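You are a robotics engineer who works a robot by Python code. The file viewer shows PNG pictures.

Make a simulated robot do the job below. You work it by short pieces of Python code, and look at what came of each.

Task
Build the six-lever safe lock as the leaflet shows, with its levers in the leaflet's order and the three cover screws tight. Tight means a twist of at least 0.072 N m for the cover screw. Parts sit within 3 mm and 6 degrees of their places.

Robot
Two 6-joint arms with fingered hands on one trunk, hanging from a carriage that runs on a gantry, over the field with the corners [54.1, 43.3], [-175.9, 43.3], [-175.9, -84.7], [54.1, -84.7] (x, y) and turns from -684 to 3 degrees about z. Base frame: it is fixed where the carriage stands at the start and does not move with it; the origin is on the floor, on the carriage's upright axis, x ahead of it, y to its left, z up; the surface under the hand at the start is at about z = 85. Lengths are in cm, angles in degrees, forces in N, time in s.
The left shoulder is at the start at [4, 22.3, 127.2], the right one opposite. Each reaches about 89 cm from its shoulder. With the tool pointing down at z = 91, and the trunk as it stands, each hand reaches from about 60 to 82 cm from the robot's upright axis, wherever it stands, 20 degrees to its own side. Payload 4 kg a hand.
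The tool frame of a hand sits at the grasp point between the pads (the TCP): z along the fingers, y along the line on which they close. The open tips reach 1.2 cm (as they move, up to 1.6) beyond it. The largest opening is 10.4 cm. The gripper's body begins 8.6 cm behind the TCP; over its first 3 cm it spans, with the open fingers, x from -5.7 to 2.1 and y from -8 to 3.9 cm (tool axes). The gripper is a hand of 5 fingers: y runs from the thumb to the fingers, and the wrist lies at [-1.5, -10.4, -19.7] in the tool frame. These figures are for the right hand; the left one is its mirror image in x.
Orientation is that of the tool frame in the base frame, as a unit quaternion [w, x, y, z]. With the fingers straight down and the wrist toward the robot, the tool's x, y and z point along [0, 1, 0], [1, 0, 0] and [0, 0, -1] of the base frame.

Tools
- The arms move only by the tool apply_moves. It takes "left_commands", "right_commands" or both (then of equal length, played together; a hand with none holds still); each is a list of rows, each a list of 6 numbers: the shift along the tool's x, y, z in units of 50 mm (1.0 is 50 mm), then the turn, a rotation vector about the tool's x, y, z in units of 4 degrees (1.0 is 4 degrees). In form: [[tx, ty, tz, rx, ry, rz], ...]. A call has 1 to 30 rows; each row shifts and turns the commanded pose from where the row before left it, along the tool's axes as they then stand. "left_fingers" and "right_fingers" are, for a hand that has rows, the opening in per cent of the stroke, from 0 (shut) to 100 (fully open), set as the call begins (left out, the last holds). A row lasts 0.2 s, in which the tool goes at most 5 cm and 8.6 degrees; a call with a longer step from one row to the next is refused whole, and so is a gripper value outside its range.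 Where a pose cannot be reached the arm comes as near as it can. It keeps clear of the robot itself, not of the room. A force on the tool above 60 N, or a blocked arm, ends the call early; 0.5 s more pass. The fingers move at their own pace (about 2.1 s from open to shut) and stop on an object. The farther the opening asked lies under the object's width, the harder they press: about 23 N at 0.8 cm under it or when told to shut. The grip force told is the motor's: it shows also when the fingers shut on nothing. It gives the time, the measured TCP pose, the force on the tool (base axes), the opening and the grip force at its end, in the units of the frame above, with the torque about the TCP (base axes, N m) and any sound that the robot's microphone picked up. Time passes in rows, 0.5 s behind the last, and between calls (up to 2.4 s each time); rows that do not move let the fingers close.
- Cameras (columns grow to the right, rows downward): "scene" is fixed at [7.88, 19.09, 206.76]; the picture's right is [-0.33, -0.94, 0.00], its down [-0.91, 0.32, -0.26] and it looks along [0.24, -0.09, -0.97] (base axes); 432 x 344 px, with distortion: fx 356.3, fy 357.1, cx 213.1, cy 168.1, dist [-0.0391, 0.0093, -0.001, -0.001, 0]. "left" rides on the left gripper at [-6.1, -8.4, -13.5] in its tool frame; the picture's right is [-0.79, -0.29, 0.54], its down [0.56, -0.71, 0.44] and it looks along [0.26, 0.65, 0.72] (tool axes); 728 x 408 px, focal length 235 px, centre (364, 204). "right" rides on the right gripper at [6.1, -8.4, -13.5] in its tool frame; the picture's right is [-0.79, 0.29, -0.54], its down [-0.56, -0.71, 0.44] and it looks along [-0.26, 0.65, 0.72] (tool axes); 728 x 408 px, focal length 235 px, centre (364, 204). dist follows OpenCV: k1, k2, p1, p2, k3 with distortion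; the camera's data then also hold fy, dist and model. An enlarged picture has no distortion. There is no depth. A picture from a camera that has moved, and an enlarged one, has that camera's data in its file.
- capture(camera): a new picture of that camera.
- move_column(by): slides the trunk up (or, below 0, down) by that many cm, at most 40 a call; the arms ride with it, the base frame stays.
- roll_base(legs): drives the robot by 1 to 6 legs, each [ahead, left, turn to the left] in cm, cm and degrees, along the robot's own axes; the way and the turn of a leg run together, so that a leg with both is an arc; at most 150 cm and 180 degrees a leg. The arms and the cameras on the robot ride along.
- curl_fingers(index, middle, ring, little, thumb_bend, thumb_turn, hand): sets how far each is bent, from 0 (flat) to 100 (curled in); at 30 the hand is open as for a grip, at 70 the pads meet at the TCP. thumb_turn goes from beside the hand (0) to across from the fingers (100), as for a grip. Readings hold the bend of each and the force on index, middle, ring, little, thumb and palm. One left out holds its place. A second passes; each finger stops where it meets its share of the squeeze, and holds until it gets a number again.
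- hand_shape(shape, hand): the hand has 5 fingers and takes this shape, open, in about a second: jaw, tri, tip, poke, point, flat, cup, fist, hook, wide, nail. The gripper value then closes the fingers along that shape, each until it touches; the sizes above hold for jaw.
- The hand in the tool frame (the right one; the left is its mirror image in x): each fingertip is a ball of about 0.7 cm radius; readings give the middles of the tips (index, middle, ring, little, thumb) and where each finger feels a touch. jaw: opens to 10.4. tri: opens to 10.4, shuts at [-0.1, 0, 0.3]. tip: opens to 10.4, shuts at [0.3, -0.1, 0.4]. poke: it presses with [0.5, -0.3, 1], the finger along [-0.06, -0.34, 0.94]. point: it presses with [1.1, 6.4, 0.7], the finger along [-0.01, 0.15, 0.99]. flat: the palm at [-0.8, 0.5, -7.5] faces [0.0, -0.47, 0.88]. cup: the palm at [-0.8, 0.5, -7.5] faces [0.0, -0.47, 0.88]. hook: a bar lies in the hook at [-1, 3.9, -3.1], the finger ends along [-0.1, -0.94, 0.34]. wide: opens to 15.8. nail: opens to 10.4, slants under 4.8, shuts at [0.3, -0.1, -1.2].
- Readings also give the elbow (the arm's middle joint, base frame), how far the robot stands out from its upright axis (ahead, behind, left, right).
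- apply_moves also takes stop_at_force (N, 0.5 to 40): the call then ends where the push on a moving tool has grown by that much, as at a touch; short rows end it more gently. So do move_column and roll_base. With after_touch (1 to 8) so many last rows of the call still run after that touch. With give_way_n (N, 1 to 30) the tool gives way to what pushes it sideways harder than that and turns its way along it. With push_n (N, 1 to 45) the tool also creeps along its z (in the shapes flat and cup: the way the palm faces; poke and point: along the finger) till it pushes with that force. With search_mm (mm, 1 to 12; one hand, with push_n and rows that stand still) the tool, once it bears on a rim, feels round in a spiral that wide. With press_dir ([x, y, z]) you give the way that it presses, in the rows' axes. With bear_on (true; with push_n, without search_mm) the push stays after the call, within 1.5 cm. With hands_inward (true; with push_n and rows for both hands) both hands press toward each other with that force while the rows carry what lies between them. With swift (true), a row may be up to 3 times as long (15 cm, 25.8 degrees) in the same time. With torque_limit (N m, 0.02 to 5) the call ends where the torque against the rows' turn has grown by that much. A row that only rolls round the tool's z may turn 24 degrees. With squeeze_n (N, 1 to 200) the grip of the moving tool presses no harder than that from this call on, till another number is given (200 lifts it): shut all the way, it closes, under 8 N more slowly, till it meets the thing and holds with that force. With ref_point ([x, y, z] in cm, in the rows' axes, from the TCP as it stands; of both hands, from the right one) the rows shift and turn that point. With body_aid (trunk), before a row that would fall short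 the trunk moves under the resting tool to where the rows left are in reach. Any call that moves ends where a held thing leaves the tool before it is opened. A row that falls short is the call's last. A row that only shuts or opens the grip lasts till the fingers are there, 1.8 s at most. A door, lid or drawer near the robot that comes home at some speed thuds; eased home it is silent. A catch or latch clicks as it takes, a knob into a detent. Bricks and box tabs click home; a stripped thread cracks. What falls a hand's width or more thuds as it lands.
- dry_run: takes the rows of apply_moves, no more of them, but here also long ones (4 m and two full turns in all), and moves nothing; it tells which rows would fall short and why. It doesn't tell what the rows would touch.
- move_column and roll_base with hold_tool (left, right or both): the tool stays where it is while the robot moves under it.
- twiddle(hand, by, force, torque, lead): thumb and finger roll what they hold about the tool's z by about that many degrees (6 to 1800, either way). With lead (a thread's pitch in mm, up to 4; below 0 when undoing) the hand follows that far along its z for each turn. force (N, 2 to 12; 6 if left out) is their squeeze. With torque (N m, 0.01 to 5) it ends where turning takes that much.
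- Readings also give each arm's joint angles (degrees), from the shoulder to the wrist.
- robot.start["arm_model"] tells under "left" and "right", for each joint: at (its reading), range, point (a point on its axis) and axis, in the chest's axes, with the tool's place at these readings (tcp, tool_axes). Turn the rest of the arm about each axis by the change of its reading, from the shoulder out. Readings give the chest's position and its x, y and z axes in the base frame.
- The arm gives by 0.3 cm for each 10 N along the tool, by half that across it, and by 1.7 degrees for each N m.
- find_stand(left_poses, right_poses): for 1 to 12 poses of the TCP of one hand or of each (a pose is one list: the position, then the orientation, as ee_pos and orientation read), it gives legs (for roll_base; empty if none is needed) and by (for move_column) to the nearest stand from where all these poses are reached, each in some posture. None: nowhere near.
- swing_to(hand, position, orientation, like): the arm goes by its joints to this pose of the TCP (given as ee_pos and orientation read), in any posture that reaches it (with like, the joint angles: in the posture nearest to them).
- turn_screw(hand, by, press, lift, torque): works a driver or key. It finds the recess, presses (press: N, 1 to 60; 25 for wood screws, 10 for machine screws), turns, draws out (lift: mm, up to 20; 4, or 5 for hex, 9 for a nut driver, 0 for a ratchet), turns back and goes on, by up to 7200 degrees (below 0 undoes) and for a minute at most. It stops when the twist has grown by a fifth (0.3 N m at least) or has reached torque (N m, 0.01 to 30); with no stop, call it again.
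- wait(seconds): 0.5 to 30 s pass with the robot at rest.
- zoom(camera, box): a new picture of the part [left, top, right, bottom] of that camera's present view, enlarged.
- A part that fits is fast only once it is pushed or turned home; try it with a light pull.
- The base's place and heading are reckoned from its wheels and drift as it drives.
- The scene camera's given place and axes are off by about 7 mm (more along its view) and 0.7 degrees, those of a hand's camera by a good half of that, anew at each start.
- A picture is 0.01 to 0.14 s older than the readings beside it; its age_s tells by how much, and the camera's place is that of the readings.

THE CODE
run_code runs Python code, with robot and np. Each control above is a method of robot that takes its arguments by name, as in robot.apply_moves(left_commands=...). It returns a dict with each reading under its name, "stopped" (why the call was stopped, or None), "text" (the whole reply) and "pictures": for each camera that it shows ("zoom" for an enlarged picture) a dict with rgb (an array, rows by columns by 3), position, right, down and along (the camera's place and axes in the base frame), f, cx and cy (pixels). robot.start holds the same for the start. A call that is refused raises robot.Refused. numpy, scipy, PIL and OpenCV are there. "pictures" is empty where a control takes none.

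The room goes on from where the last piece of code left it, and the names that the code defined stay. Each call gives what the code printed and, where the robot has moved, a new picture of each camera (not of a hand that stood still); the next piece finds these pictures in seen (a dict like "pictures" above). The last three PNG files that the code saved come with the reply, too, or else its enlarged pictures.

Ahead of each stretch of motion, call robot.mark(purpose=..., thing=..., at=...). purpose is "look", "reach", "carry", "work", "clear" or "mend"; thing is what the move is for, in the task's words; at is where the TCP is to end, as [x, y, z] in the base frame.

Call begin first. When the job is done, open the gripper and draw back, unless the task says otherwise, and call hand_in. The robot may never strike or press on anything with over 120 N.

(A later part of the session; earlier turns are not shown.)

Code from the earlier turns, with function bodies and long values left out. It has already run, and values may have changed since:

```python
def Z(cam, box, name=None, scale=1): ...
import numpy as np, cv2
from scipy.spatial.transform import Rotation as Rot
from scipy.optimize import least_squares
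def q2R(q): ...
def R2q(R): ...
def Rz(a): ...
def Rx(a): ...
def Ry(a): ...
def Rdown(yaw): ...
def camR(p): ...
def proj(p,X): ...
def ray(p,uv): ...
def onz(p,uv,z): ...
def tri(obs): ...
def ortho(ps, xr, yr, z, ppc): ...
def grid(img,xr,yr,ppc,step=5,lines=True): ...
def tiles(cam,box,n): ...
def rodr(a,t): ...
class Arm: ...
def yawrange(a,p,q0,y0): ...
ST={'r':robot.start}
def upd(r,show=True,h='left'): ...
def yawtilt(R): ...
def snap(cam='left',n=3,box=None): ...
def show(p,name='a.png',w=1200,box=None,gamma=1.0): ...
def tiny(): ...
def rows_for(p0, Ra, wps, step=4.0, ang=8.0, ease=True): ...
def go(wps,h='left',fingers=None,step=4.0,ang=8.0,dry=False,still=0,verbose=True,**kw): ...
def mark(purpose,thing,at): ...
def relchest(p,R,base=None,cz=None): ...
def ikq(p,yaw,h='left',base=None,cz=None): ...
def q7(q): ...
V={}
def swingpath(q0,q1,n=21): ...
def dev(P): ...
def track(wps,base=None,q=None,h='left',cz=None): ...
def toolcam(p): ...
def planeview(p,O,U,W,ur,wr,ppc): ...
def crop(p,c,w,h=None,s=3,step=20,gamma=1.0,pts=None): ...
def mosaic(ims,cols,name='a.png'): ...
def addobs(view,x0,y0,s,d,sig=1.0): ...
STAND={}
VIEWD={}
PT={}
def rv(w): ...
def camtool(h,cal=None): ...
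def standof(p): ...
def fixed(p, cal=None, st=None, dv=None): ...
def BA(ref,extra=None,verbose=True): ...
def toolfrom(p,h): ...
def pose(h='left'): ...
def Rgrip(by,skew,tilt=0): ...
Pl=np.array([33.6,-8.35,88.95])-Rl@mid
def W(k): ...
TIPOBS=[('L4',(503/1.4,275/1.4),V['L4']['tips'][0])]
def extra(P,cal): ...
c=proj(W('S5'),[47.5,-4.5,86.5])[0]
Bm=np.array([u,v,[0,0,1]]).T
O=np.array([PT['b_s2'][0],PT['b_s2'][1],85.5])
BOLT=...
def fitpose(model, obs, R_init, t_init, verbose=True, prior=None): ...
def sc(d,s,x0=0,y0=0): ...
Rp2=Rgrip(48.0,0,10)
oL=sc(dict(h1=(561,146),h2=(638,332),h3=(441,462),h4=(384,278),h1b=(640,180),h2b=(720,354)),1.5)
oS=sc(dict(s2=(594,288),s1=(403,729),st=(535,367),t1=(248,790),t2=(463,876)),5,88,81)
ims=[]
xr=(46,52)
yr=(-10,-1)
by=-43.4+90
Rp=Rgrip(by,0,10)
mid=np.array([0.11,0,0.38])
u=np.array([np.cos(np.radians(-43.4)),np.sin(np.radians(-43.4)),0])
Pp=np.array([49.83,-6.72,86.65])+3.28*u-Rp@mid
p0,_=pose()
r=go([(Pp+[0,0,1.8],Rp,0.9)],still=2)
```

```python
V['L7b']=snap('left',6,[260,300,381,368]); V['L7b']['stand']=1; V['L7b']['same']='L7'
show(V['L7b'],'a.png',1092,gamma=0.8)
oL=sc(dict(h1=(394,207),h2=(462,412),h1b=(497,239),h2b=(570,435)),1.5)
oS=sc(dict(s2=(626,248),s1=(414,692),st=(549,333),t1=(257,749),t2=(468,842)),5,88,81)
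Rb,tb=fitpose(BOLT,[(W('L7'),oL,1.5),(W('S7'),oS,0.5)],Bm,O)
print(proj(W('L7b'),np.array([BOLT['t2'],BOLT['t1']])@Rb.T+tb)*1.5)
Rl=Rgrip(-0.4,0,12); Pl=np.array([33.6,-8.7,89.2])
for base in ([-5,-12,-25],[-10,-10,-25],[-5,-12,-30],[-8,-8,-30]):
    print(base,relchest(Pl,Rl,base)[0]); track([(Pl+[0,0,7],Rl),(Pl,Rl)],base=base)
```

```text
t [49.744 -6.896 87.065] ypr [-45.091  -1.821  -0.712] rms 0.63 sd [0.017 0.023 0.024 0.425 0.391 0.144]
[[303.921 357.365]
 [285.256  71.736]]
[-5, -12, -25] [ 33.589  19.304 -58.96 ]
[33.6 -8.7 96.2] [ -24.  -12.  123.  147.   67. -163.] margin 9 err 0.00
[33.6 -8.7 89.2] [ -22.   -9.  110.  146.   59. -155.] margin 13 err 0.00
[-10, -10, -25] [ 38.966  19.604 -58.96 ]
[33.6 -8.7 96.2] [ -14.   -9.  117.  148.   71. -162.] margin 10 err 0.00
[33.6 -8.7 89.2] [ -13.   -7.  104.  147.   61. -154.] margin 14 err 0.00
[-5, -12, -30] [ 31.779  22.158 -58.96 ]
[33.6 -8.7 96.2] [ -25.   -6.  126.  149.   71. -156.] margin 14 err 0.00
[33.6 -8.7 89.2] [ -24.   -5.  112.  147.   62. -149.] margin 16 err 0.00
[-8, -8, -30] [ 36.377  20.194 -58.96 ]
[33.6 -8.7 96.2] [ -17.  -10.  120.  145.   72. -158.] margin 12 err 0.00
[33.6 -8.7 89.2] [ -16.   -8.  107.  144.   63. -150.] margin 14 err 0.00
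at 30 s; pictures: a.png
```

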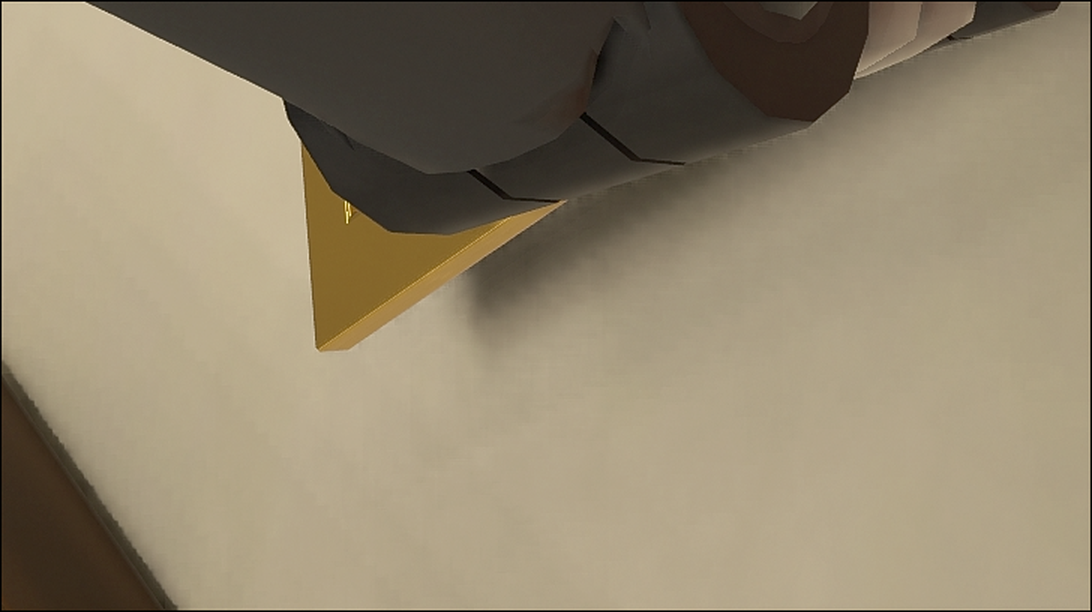

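```python
BOLT['t2']=(-7.67,-1.4,.37); BOLT['t2b']=(-7.67,-1.4,0)
oL2=sc(dict(t2=(316,349),t2b=(351,349)),1.5)
Rb,tb=fitpose(BOLT,[(W('L7'),oL,1.5),(W('L7b'),oL2,1.5)],Bm,O)
Rb,tb=fitpose(BOLT,[(W('L7'),oL,1.5),(W('L7b'),oL2,1.5),(W('S7'),oS,0.5)],Bm,O)
w=W('L7'); GR=w['tR'].T@Rb; Gt=w['tR'].T@(tb-w['tp'])   # bolt in the tool frame
def toolfor(Rpart,tpart): R=Rpart@GR.T; return tpart-R@Gt,R
Rgoal=Rz(-90.4); tgoal=np.array([33.65,-5.04-0.28,87.88])
Pl,Rl=toolfor(Rgoal,tgoal); print(Pl,yawtilt(Rl))
lib7=r'''
def leg_to(x,y,hd):
    b=ST['r']['robot x, y, heading']; th=hd-b[2]
    d=Rz(-(b[2]+th/2))@np.array([x-b[0],y-b[1],0]); k=np.sinc(th/360.)
    return [float(d[0]/k),float(d[1]/k),float(th)]
def before_drive(P,R,base):
    # pose to take now so that the drive to base brings the tool to P,R
    b=ST['r']['robot x, y, heading']; B=Rz(b[2]-base[2])
    return B@(np.array(P)-[base[0],base[1],0])+[b[0],b[1],0],B@R
'''
open('lib7.py','w').write(lib7); exec(lib7)
base=[-10,-10,-25]
P1,R1=before_drive(Pl+[0,0,7.5],Rl,base); print(P1,yawtilt(R1),leg_to(*base))
mark('carry','bolt',Pl)
p0,R_=pose()
r=go([(p0+[-1,0,4],R_,2),(P1+[4,0,-0.5],Rot.from_matrix([R_,R1]).mean().as_matrix(),3),(P1,R1,2)],ang=6)
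r=upd(robot.roll_base(legs=[leg_to(*base)])); print(r['robot x, y, heading'])
```

```text
t [49.75  -6.8   86.912] ypr [-45.142  -2.307  -0.624] rms 0.42 sd [0.02  0.077 0.077 0.505 0.395 0.195]
t [49.776 -6.928 87.035] ypr [-45.332  -2.651  -0.623] rms 0.78 sd [0.009 0.016 0.017 0.326 0.242 0.102]
[33.949 -8.705 89.336] [ 1.511 -0.327 12.975]
[39.49  -8.334 96.836] [26.611 -0.327 12.975] [-14.023987291753354, 15.640343133573664, -25.1]
t=32.0 stop=None pos=[46.09, -8.76, 95.18] yaw/tilt=[40.2  -0.17 11.08] F=[-0.2, -0.2, -1.6] T=[-0.06, -0.07, 0.0] open=2.02 grip=23.3 ff=[11.7, 9.1, 0.0, 0.0, 20.8, 0.0]
  | left_touch: [[-0.7, 1.18, 0.44], [0.98, 1.31, 0.37], -, -, [-0.04, -1.58, 0.27]]
  | left hand out of reach, approached as far as the arm can: row 6 (row 6: the arm would meet the robot's body; short by 2.8 cm and 3.0 degrees)
  | left joints allow a turn about the tool's z of: [20.0, 0.0]
t=34.0 stop=None pos=[39.7, -12.54, 95.21] yaw/tilt=[14.85 -0.07 11.2 ] F=[0.0, 0.1, -1.5] T=[-0.03, -0.02, 0.0] open=1.9 grip=22.6 ff=[12.2, 8.4, 0.0, 0.0, 20.6, 0.1]
  | left_touch: [[-0.72, 1.32, 0.46], [0.97, 1.14, 0.45], -, -, [-0.02, -1.48, 0.28]]
[-10.64, -9.76, -25.2]
at 34 s; pictures: scene, right, left
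```

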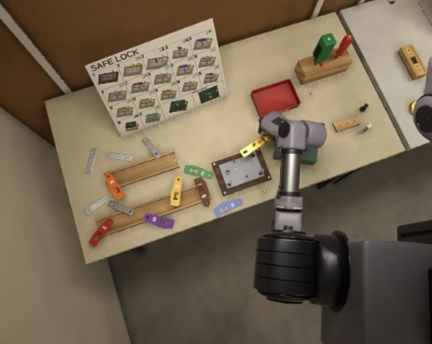

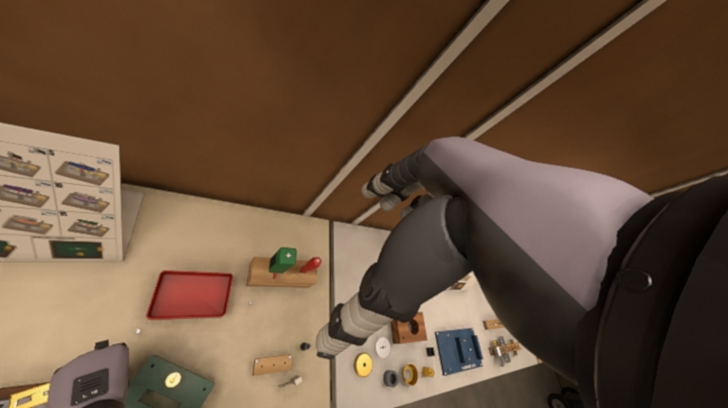

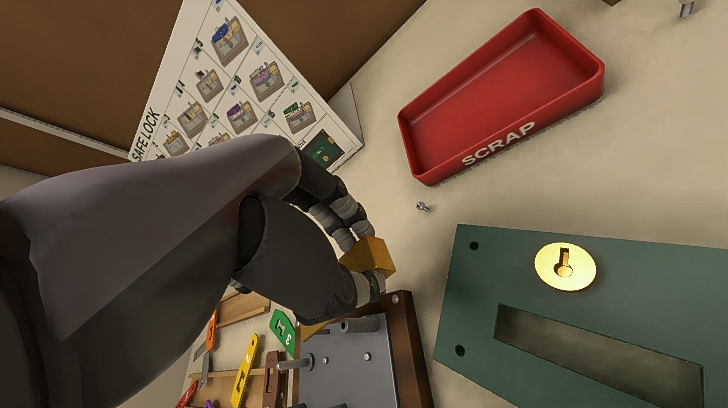

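```python
print(ST['r']['left_joint angles'],ST['r']['left_elbow'])
def dry(wps,h='left',step=4.,ang=8.):
    p,R=pose(h); rows=rows_for(p,R,wps,step,ang)
    if len(rows)>30: rows=rows_for(p,R,wps,step*len(rows)/22,ang*len(rows)/22)
    r=robot.dry_run(**{h+'_commands':rows}); return r
r=dry([(Pl+[0,0,5.5],Rl),(Pl,Rl)]); print(r.keys()); print(r['text'])
def as_now(P,R,base): return before_drive(P,R,base)
for base in ([-14,-10,-25],[-14,-13,-25],[-10,-14,-25],[-14,-4,-35],[-12,-8,-35],[-14,-6,-38]):
    print(base,relchest(Pl,Rl,base)[0],dry([as_now(Pl+[0,0,5.5],Rl,base),as_now(Pl,Rl,base)])['text'][:200])
```

```text
[1.8, -11.6, 0.0, 100.2, 137.8, 77.6, -145.7] [3.43, 0.75, 114.73]
dict_keys(['stopped', 'text', 'every row is in reach', 'left fingertips at the last pose, as now bent (base frame)', 'pictures'])
every row is in reach
left fingertips at the last pose, as now bent (base frame): [[35.5, -9.5, 88.8], [35.5, -7.8, 89.2], [33.3, -7.8, 96.3], [33.0, -6.3, 97.1], [31.8, -8.9, 89.0]]
[-14, -10, -25] [ 42.909  21.438 -58.854] every row is in reach
left fingertips at the last pose, as now bent (base frame): [[38.9, -9.4, 88.8], [38.8, -7.7, 89.2], [36.7, -7.7, 96.3], [36.4, -6.2, 97.1], [35.2, -8.8, 89.0]]
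[-14, -13, -25] [ 41.641  24.157 -58.854] every row is in reach
left fingertips at the last pose, as now bent (base frame): [[38.9, -6.4, 88.8], [38.8, -4.8, 89.2], [36.7, -4.7, 96.3], [36.4, -3.2, 97.1], [35.2, -5.8, 89.0]]
[-10, -14, -25] [ 37.594  23.373 -58.854] every row is in reach
left fingertips at the last pose, as now bent (base frame): [[34.9, -5.4, 88.8], [34.8, -3.7, 89.2], [32.7, -3.7, 96.3], [32.4, -2.2, 97.1], [31.2, -4.8, 89.0]]
[-14, -4, -35] [ 41.976  23.648 -58.854] every row is in reach
left fingertips at the last pose, as now bent (base frame): [[39.0, -6.7, 88.8], [38.7, -5.1, 89.2], [36.6, -5.4, 96.3], [36.0, -4.0, 97.1], [35.3, -6.8, 89.0]]
[-12, -8, -35] [ 38.044  25.778 -58.854] every row is in reach
left fingertips at the last pose, as now bent (base frame): [[36.4, -3.1, 88.8], [36.1, -1.5, 89.2], [33.9, -1.8, 96.3], [33.4, -0.4, 97.1], [32.6, -3.2, 89.0]]
[-14, -6, -38] [ 39.45   27.389 -58.854] every row is in reach
left fingertips at the last pose, as now bent (base frame): [[38.4, -2.1, 88.8], [37.9, -0.5, 89.2], [35.8, -1.0, 96.3], [35.2, 0.4, 97.1], [34.6, -2.4, 89.0]]
at 34 s; pictures: scene
```

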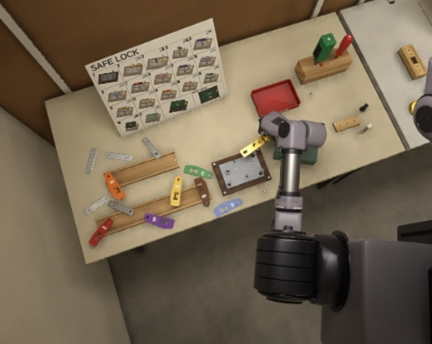

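```python
lib8=r'''
class Stop(Exception): pass
def go(wps,h='left',fingers=None,step=4.0,ang=8.0,still=0,verbose=True,start=None,check=True,**kw):
    p,R=start if start is not None else pose(h)
    rows=rows_for(p,R,wps,step,ang)
    if check:
        rr=rows if len(rows)<=30 else rows_for(p,R,[w[:2] for w in wps],10,20)
        d=robot.dry_run(**{h+'_commands':rr[:30]})
        if not d['text'].startswith('every row is in reach'): raise Stop(d['text'])
    rows=rows+[[0.]*6]*still
    for i in range(0,len(rows),30):
        a={h+'_commands':rows[i:i+30]}
        if fingers is not None: a[h+'_fingers']=fingers
        r=upd(robot.apply_moves(**a,**kw),verbose,h)
        if 'out of reach' in r['text']: raise Stop('fell short')
        if r['stopped']: break
    return r
def upd(r,show=True,h='left'):
    ST['r']=r
    if show:
        print('t=%.1f stop=%s pos=%s ypr=%s F=%s open=%s grip=%s'%(r['clock'],r['stopped'],r[h+'_ee_pos'],np.round(yawtilt(q2R(r[h+'_orientation'])),1),r.get(h+'_mean force',r[h+'_ft_force']),r[h+'_opening'],r[h+'_grip_force']))
        for l in r['text'].split('\n'):
            k=l.split(':')[0]
            if k not in robot.start and l.strip() and 'mean force' not in k and 'joints allow' not in k: print('  |',l)
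    return r
'''
open('lib8.py','w').write(lib8); exec(lib8)
V['L8']=snap('left',4,[255,280,437,408]); V['L8']['stand']=2
r=go([(Pl+[0,0,5.2],Rl)],step=2,ang=4,still=2)
V['L9']=snap('left',5,[270,215,490,408]); V['L9']['stand']=2
V['S9']=snap('scene',6,[205,140,277,197])
w=W('L9'); ks=[k for k in PT if not k.startswith('b_')]
crop(w,(w['rgb'].shape[1]/2,w['rgb'].shape[0]/2),w['rgb'].shape[1],w['rgb'].shape[0],s=1.2,step=0,gamma=0.8,pts=proj(w,[PT[k] for k in ks])).save('a.png')
w=W('L8'); crop(w,(w['rgb'].shape[1]/2,w['rgb'].shape[0]/2),w['rgb'].shape[1],w['rgb'].shape[0],s=1.6,step=0,gamma=0.8,pts=proj(w,[PT[k] for k in ks])).save('b.png')
show(V['S9'],'c.png',1080)
```

```text
t=35.3 stop=None pos=[33.72, -9.0, 94.55] ypr=[ 1.3 -0.4 12.7] F=[0.33, -0.51, -1.68] open=1.85 grip=23.2
  | left_touch: [[-0.73, 1.31, 0.35], [1.03, 1.19, 0.41], -, -, [0.01, -1.48, 0.29]]
at 35 s; pictures: scene, left, a.png, b.png, c.png
```

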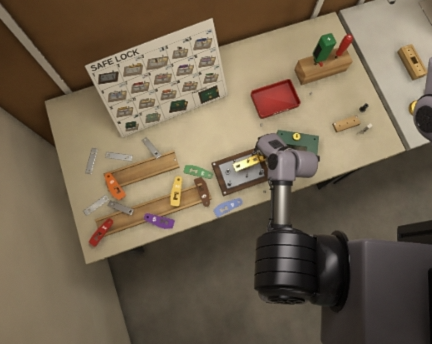

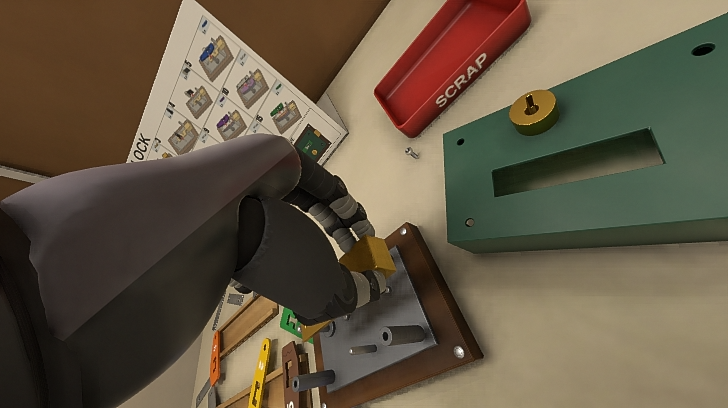

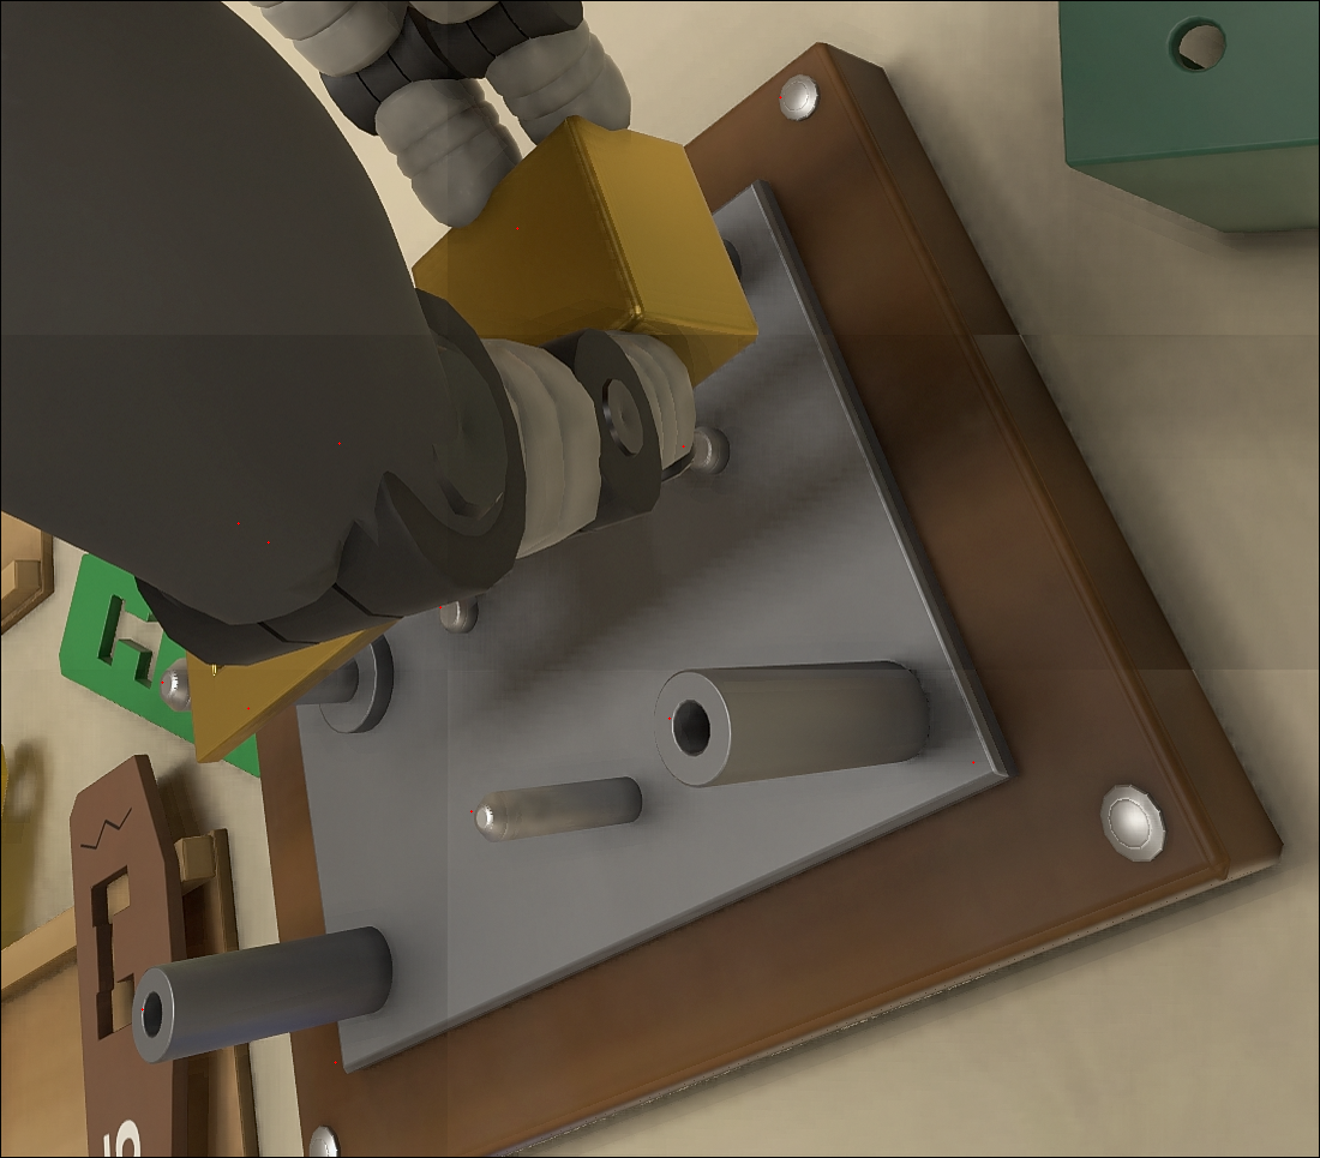

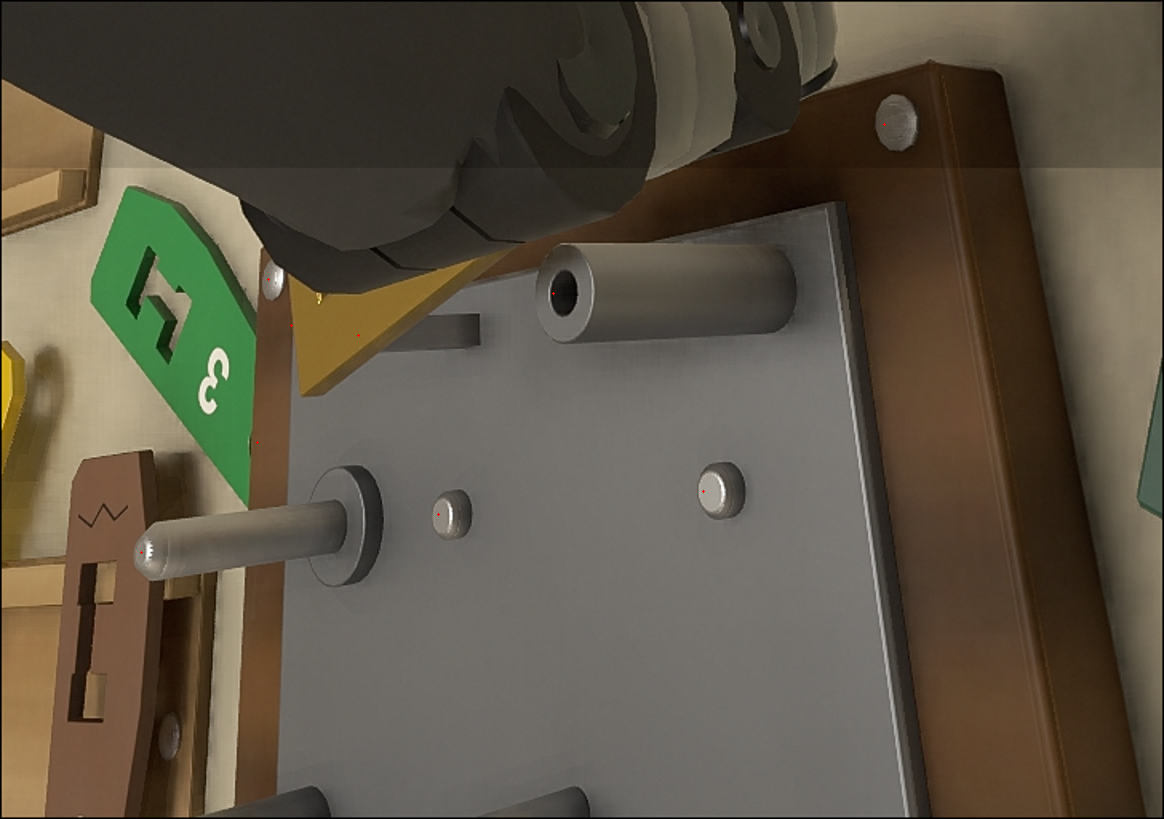

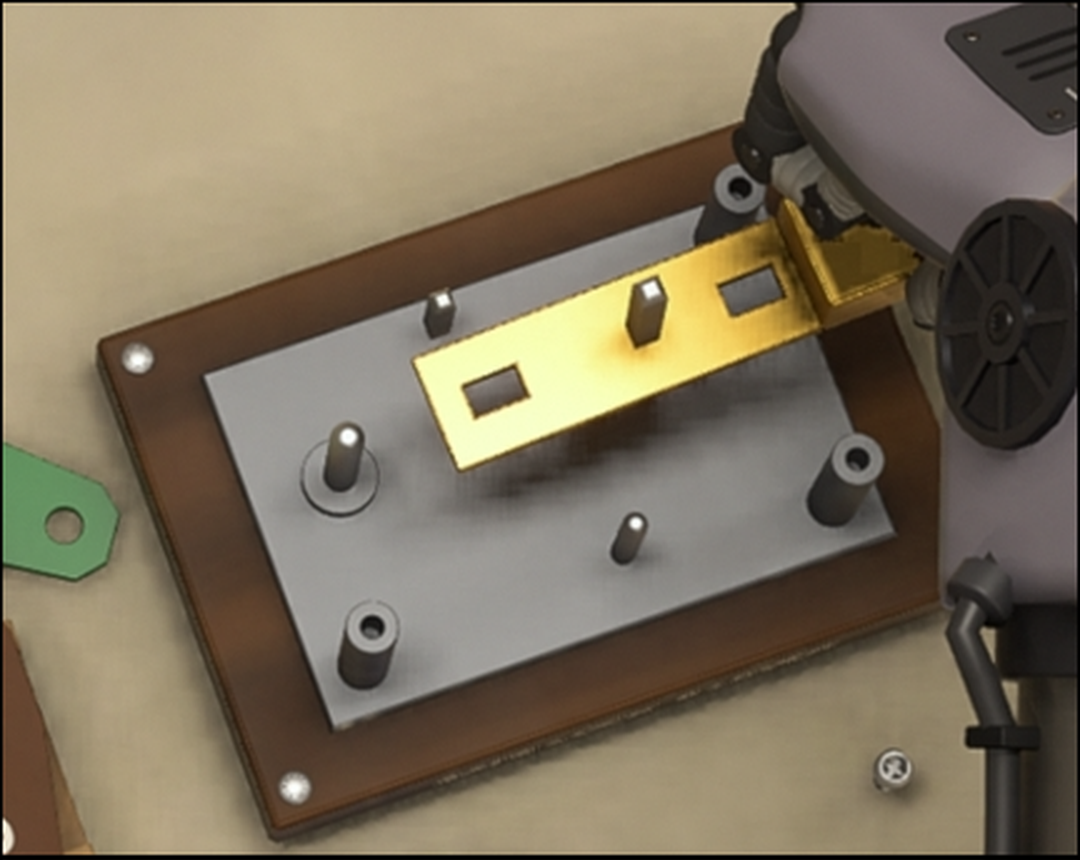

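```python
addobs('L9',0,0,1.2,dict(PN=(692,728),PL=(153,1014),key=(484,817),piv=(172,688),cNR=(996,772),cNL=(347,1069),cFR=(754,184),wFR=(798,97),wNR=(1132,823)),1.3)
addobs('L8',0,0,1.6,dict(PF=(565,293),piv=(145,554),g1=(443,515),g2=(711,492),cFR=(827,207),wFR=(896,122),wFL=(272,279)),1.2)
def extra(P,cal):
    zs=np.array([P[k][2] for k in ('cFL','cNL','cNR','cFR')]); zp=np.array([P[k][2] for k in ('PF','PN','PL')]); zw=np.array([P[k][2] for k in ('wFL','wFR','wNR')])
    r=[(zs-zs.mean())/0.01,(zp-zp.mean())/0.01,(zw-zw.mean())/0.01,[(P['g1'][2]-P['g2'][2])/0.01]]
    for v,uv,t in TIPOBS:
        q=fixed(V[v],cal); r.append((proj(q,q['tp']+q['tR']@t)[0]-uv)/(q['f']*0.004))
    return np.concatenate(r)
s=BA(1,extra)
for k in sorted(PT):
    if not k.startswith('b_'): print(k,PT[k])
oL=sc(dict(h1=(574,117),h2=(641,316),h1b=(683,145),h2b=(758,337),h4=(413,267),t2=(196,763),t2b=(219,762)),1.2)
oS=sc(dict(s1=(495,392),s2=(752,291),st=(652,290),t1=(412,359),t2=(460,471)),2.5)
Rb,tb=fitpose(BOLT,[(W('L9'),oL,1.5)],Rgoal,tgoal+[0,0,5])
Rb,tb=fitpose(BOLT,[(W('L9'),oL,1.5),(W('S9'),oS,0.5)],Rgoal,tgoal+[0,0,5])
tiny()
```

```text
left [-0.206  0.288  0.024 -0.021 -0.093 -0.206] +- [0.094 0.134 0.148 0.127 0.098 0.214]
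scene [-0.198  0.302  0.706 -0.169  0.373 -0.249] +- [0.305 0.314 0.327 0.153 0.148 0.219]
{2: [0.09, 0.09, 0.07]}
L2 n 27 rms 0.35 worst b_h2 1.0 [ 0.01  0.02 -0.01  0.03 -0.02 -0.04]
L3 n 9 rms 0.50 worst b_h3 1.0 [-0.04 -0.09 -0.02 -0.04  0.    0.11]
L3b n 6 rms 1.05 worst wFL 1.7 
L4 n 4 rms 0.94 worst b_h2 1.5 [ 0.03  0.06  0.03  0.01  0.   -0.06]
L4b n 4 rms 0.88 worst g1 1.0 
L8 n 7 rms 0.55 worst cFR 1.0 [-0.07 -0.02 -0.03 -0.02  0.01 -0.02]
L9 n 9 rms 0.76 worst piv 1.2 [ 0.07  0.02  0.02  0.01 -0.01  0.03]
S0 n 26 rms 0.24 worst wFR 0.5 
PF [36.115 -6.313 92.004]
PL [29.403  5.081 92.009]
PN [29.33  -6.473 92.006]
cFL [37.092  6.159 87.825]
cFR [37.02  -7.625 87.826]
cNL [28.301  6.19  87.825]
cNR [28.235 -7.565 87.826]
g1 [33.683  1.078 88.191]
g2 [33.639 -5.082 88.191]
green_h [35.269 10.267 85.849]
key [29.87  -1.493 90.793]
piv [33.665  4.063 91.896]
scr2 [ 46.4   -13.703  87.028]
sq [36.361  0.664 90.156]
wFL [38.087  7.453 87.544]
wFR [37.995 -8.89  87.542]
wNR [27.237 -8.831 87.542]
t [33.53  -5.351 92.76 ] ypr [-88.641  -3.117  -1.066] rms 0.62 sd [0.034 0.051 0.054 0.208 0.419 0.162]
t [33.447 -5.481 92.894] ypr [-88.838  -3.46   -0.994] rms 1.01 sd [0.011 0.011 0.016 0.128 0.313 0.094]
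at 35 s; pictures: t.png
```

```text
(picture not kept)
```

```python
Rgoal=Rz(-90.35); tgoal=np.array([33.637,-5.082-0.25,87.826])
def servo(view,Rc,tc,Rg,tg):
    # tool pose (in the view's own raw frame) that brings a held part from (Rc,tc) to (Rg,tg), both in the map frame
    w=W(view); D=Rg@Rc.T
    Pn=tg+D@(w['tp']-tc); Rn=D@w['tR']
    dp=w['tR'].T@(Pn-w['tp']); dR=w['tR'].T@Rn
    p,R=V[view]['tp'],V[view]['tR']
    return p+R@dp,R@dR
P2,R2=servo('L9',Rb,tb,Rgoal,tgoal+[0,0,0.9]); p0,R_=pose(); print(p0,P2,yawtilt(R2))
r=go([(P2+[0,0,3.2],R2,1),(P2,R2,0.9)],ang=3,still=2,stop_at_force=5)
V['L10']=snap('left',5,[270,215,490,408]); V['L10']['stand']=2
V['S10']=snap('scene',6,[205,140,277,197])
w=W('L10'); ks=[k for k in PT if not k.startswith('b_')]
crop(w,(w['rgb'].shape[1]/2,w['rgb'].shape[0]/2),w['rgb'].shape[1],w['rgb'].shape[0],s=1.2,step=0,gamma=0.8,pts=proj(w,[PT[k] for k in ks])).save('a.png')
show(V['S10'],'c.png',1296)
```

```text
[33.741 -8.888 94.541] [33.818 -8.845 90.18 ] [-0.335 -1.395 16.341]
t=37.6 stop=None pos=[33.88, -8.82, 90.21] ypr=[-0.  -1.5 16.3] F=[-0.13, 0.0, -2.68] open=1.85 grip=23.4
  | left_touch: [[-0.76, 1.2, 0.44], [0.99, 1.35, 0.41], -, -, [0.01, -1.63, 0.29]]
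at 38 s; pictures: scene, left, a.png, c.png
```

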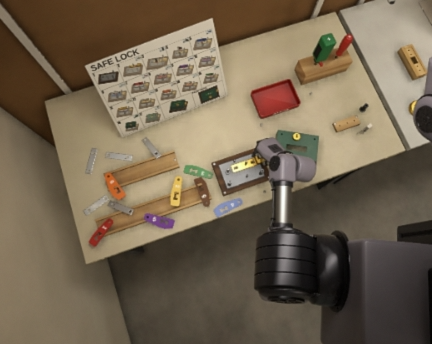

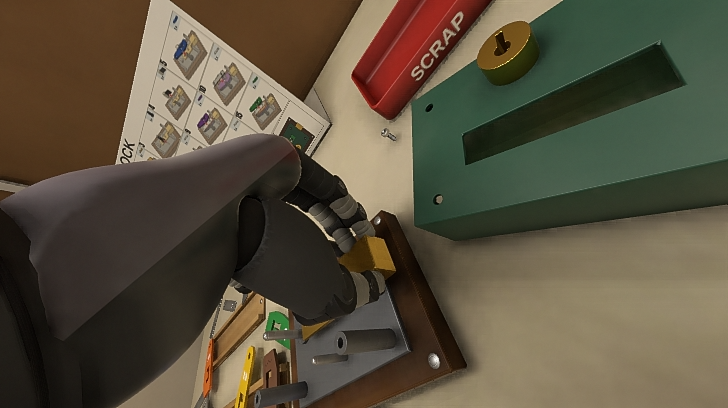

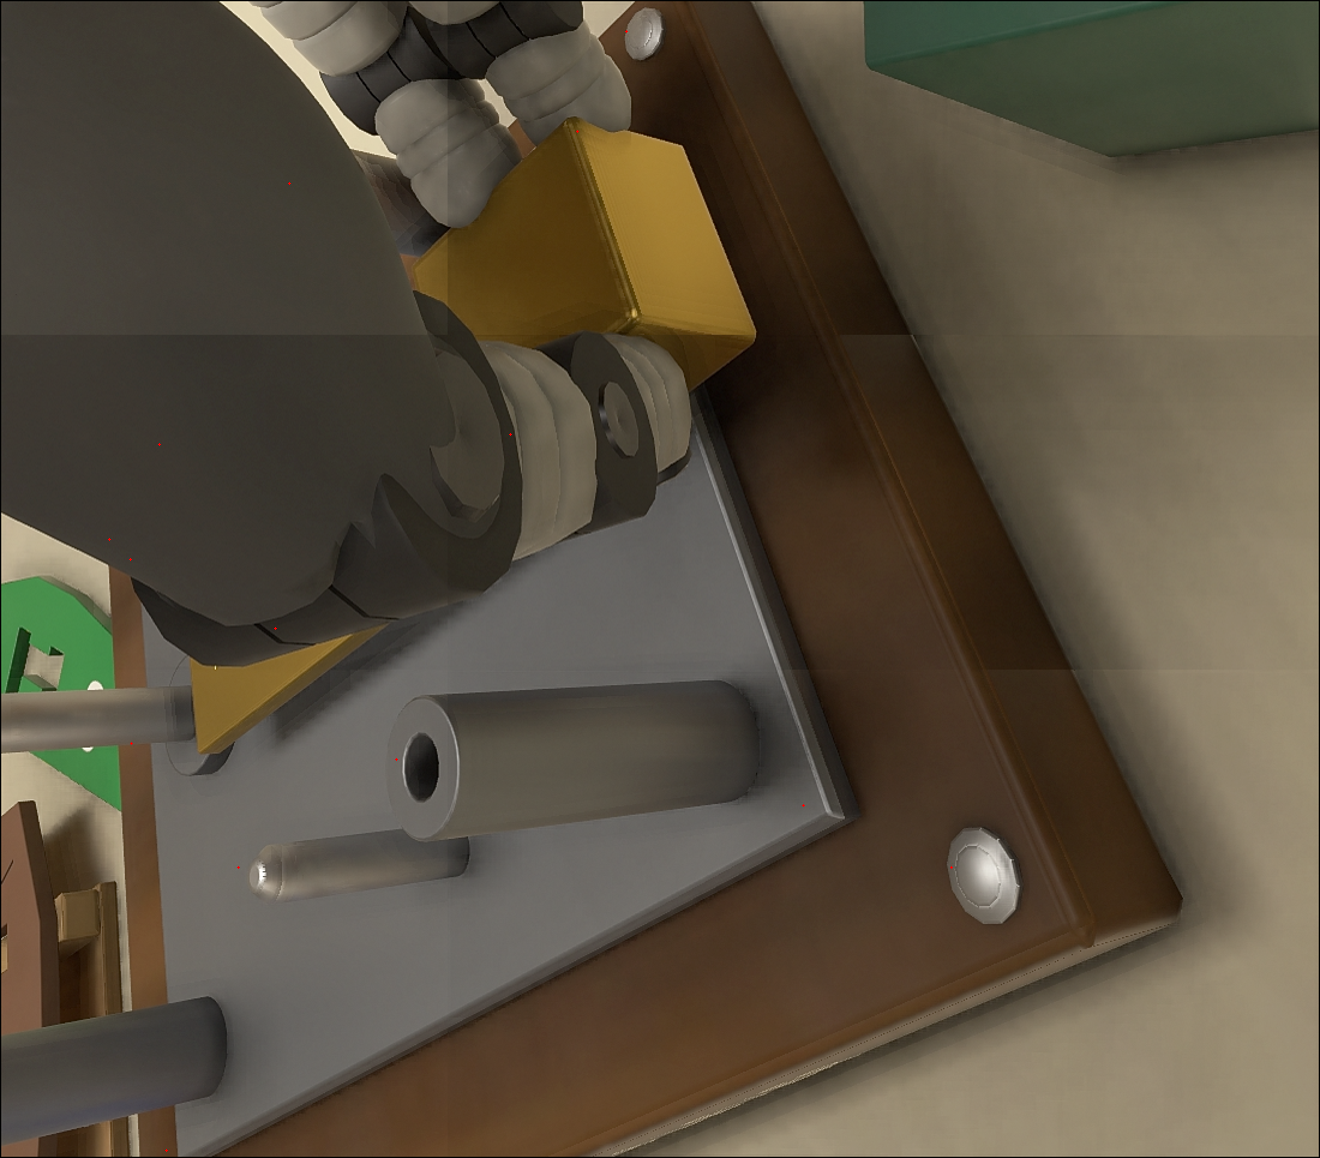

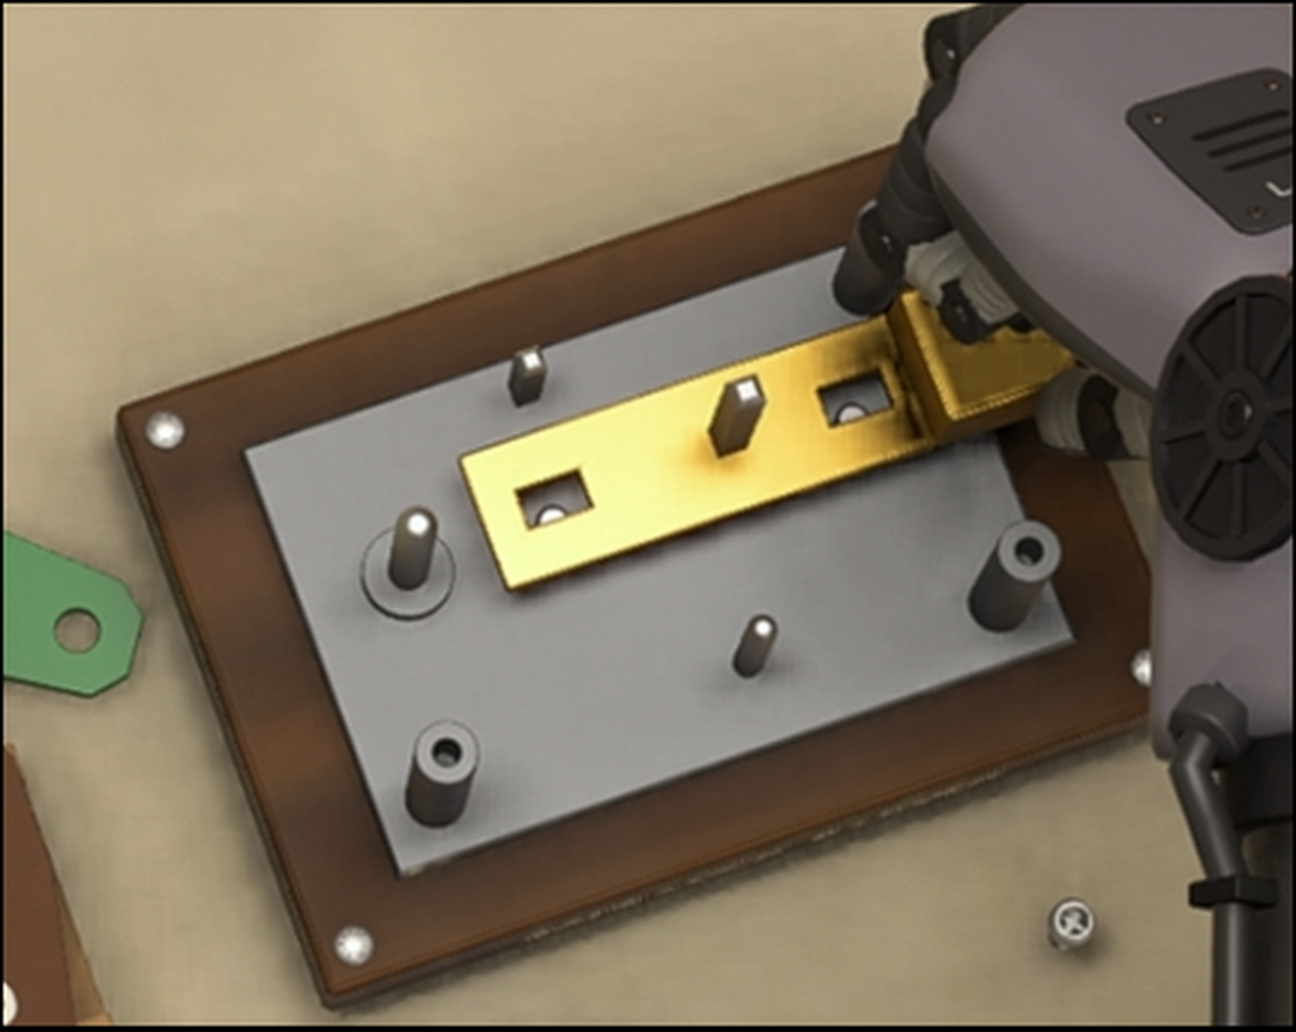

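```python
lib9=r'''
def reloc(view,o,sig=1.3,model=None,prior=(.4,.4,.2,.12,.12,.25)):
    model=PT if model is None else model
    p=V[view]; key=p.get('same',view); st=STAND.get(p.get('stand'))
    X=np.array([model[k] for k in o]); uv=np.array(list(o.values()))
    def res(x): return np.r_[((proj(fixed(p,st=st,dv=x),X)-uv)/sig).ravel(),x/np.array(prior)]
    s=least_squares(res,np.zeros(6)); VIEWD[key]=s.x
    print('reloc',view,s.x,'px',np.linalg.norm(s.fun[:-6].reshape(-1,2)*sig,axis=1).round(1))
'''
open('lib9.py','w').write(lib9); exec(lib9)
o=sc(dict(PN=(422,767),key=(258,876),cNR=(837,817),wFR=(643,34),wNR=(982,875)),1.2)
reloc('L10',o)
oL=sc(dict(h1=(574,119),h2=(638,319),h1b=(682,146),h2b=(756,338),h4=(413,266),t2=(199,752),t2b=(222,751)),1.2)
oS=sc(dict(s1=(555,499),s2=(855,400),st=(747,389),t1=(457,459),t2=(510,589)),3)
Rb,tb=fitpose(BOLT,[(W('L10'),oL,1.5)],Rgoal,tgoal)
Rb,tb=fitpose(BOLT,[(W('L10'),oL,1.5),(W('S10'),oS,0.5)],Rgoal,tgoal)
print('s1',Rb@BOLT['s1']+tb,'g1',PT['g1'],'s2',Rb@BOLT['s2']+tb,'g2',PT['g2'],'stump',Rb@BOLT['st']+tb)
tiny()
```

```text
reloc L10 [ 0.161  0.219  0.108 -0.003 -0.032 -0.183] px [1.3 1.  5.  1.2 2.3]
t [33.949 -4.976 88.611] ypr [-90.813   0.025   0.311] rms 0.7 sd [0.037 0.054 0.051 0.204 0.421 0.16 ]
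t [33.808 -5.159 88.774] ypr [-90.975  -0.524  -0.064] rms 1.51 sd [0.012 0.012 0.015 0.127 0.317 0.092]
s1 [33.914  1.063 89.067] g1 [33.683  1.078 88.191] s2 [33.808 -5.156 89.124] g2 [33.639 -5.082 88.191] stump [33.858 -2.474 92.72 ]
at 38 s; pictures: t.png
```

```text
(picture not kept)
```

```python
Rc=Rz(-90.9)@Ry(-0.3)
P3,R3=servo('L10',Rc,tb,Rgoal,tgoal+[0.01,0,0])
p0,R_=pose(); print(P3-p0)
r=go([(P3+[0,0,0.7],R3,0.2),(P3+[0,0,-0.25],R3,0.2)],still=0,stop_at_force=3.5)
r=upd(robot.wait(seconds=0.5)); print(r['left_wrist_torque'])
V['S11']=snap('scene',6,[205,140,277,197]); show(V['S11'],'c.png',1296)
p=Z('left',[290,220,450,350],'a.png',1.5)
```

```text
[-0.129 -0.178 -0.966]
t=39.6 stop=stopped in row 7 (left hand): the force on the tool changed by as much as was asked; the commanded pose now lies on the row's line, as far along as the tool got pos=[33.75, -9.1, 89.33] ypr=[ 0.5 -1.1 16.9] F=[-0.8, -0.3, -1.1] open=1.9 grip=23.2
  | left_touch: [[-0.68, 1.2, 0.39], [1.01, 1.2, 0.39], -, -, [0.07, -1.66, 0.33]]
  | stopped in row 7 (left hand): the force on the tool changed by as much as was asked; the commanded pose now lies on the row's line, as far along as the tool got
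t=40.1 stop=None pos=[33.77, -9.1, 89.34] ypr=[ 0.5 -1.1 16.9] F=[-0.21, 0.02, -1.17] open=1.9 grip=22.9
  | left_touch: [[-0.72, 1.25, 0.41], [1.03, 1.19, 0.41], -, -, [-0.02, -1.59, 0.31]]
[0.0, 0.04, -0.05]
at 40 s; pictures: scene, left, c.png, a.png
```

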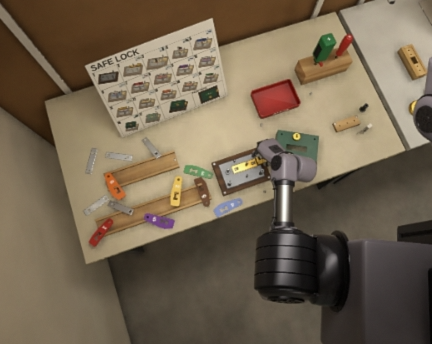

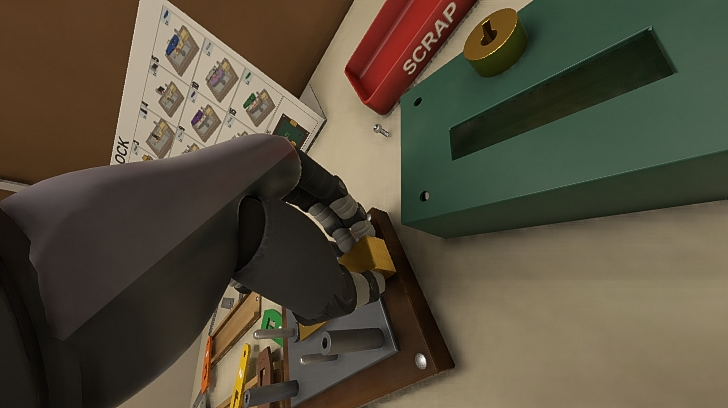

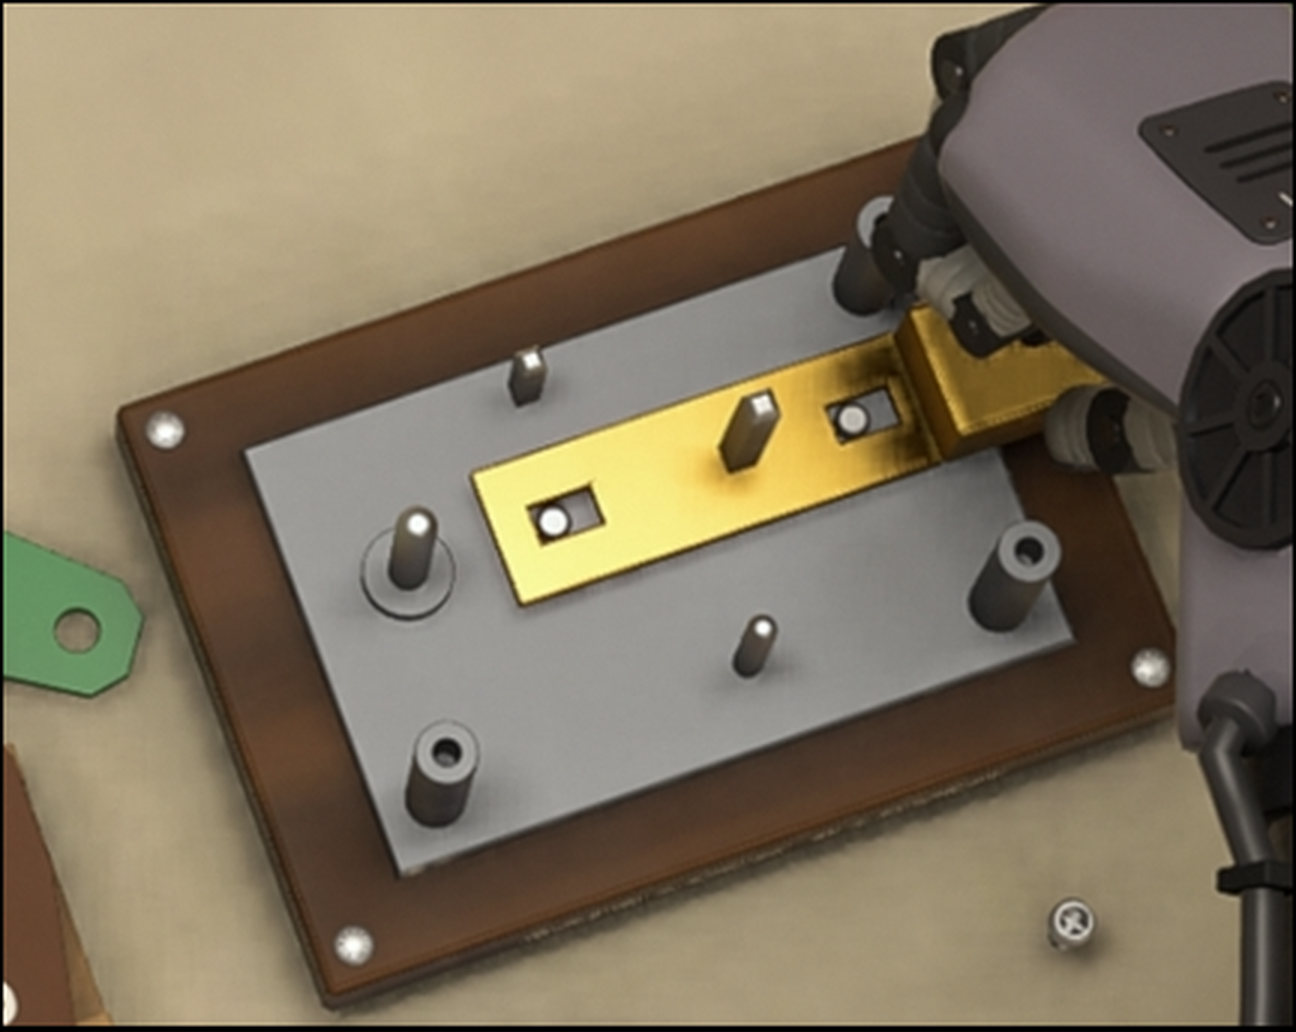

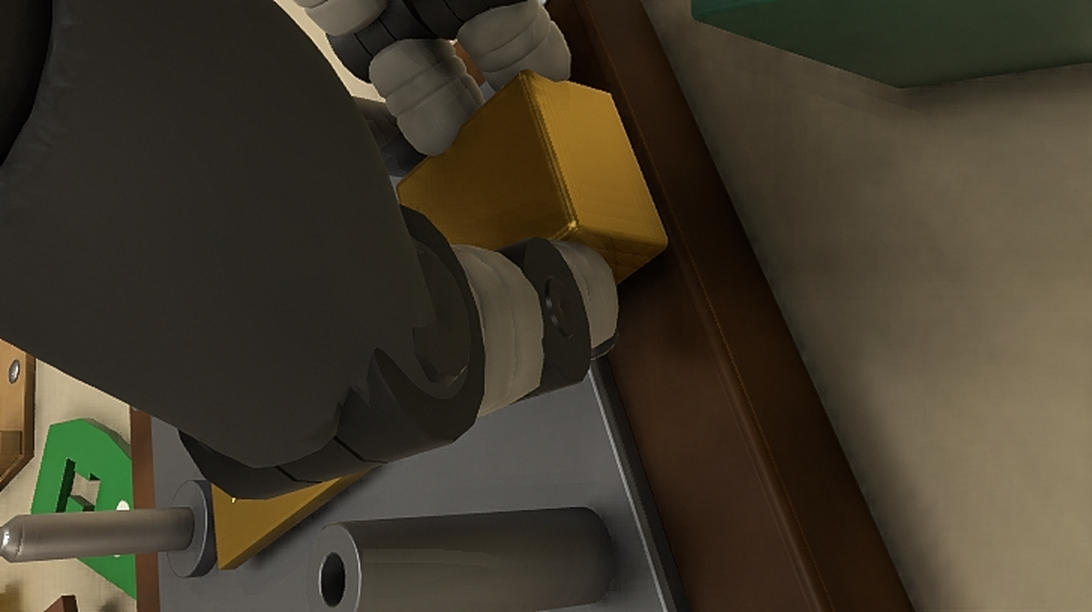

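```python
p0,R_=pose()
mark('clear','bolt',p0+[0,0,8])
r=upd(robot.apply_moves(left_commands=[[0]*6],left_fingers=34))
r=go([(p0+[0,-0.4,2],R_,1.5),(p0+[1,-1.5,7.5],R_,3)])
V['S12']=snap('scene',6,[205,140,277,197]); 
crop(V['S12'],(215,160),260,130,s=5,step=0).save('a.png')
print(onz(W('S11'),np.array([[763,404],[418,523]])/3,91.85))
V['S12b']=snap('scene',6,[335,95,407,152])
xr=(28,44); yr=(-56,-42)
grid(ortho(W('S12b'),xr,yr,85.5,50),xr,yr,50,1).save('b.png')
```

```text
t=42.4 stop=None pos=[33.68, -8.98, 89.25] ypr=[ 0.4 -1.  16.9] F=[-0.12, 0.13, -0.06] open=3.59 grip=0.2
Traceback (most recent call last):
  File "code43", line 5, in <module>
    r=go([(p0+[0,-0.4,2],R_,1.5),(p0+[1,-1.5,7.5],R_,3)])
Stop: left hand would fall short: row 2, 3, 4 (row 2: the arm would meet the robot's body; short by 1.1 cm and 0.0 degrees; the last pose is in reach with the trunk moved by 10.0 cm; with body_aid the robot looks for a place from which the rows are in reach)
left fingertips at the last pose, as now bent (base frame): [[37.3, -11.1, 96.5], [37.3, -9.4, 97.0], [34.0, -9.6, 103.1], [33.6, -8.2, 104.2], [32.2, -10.4, 96.7]]
at 42 s; pictures: scene, left
```

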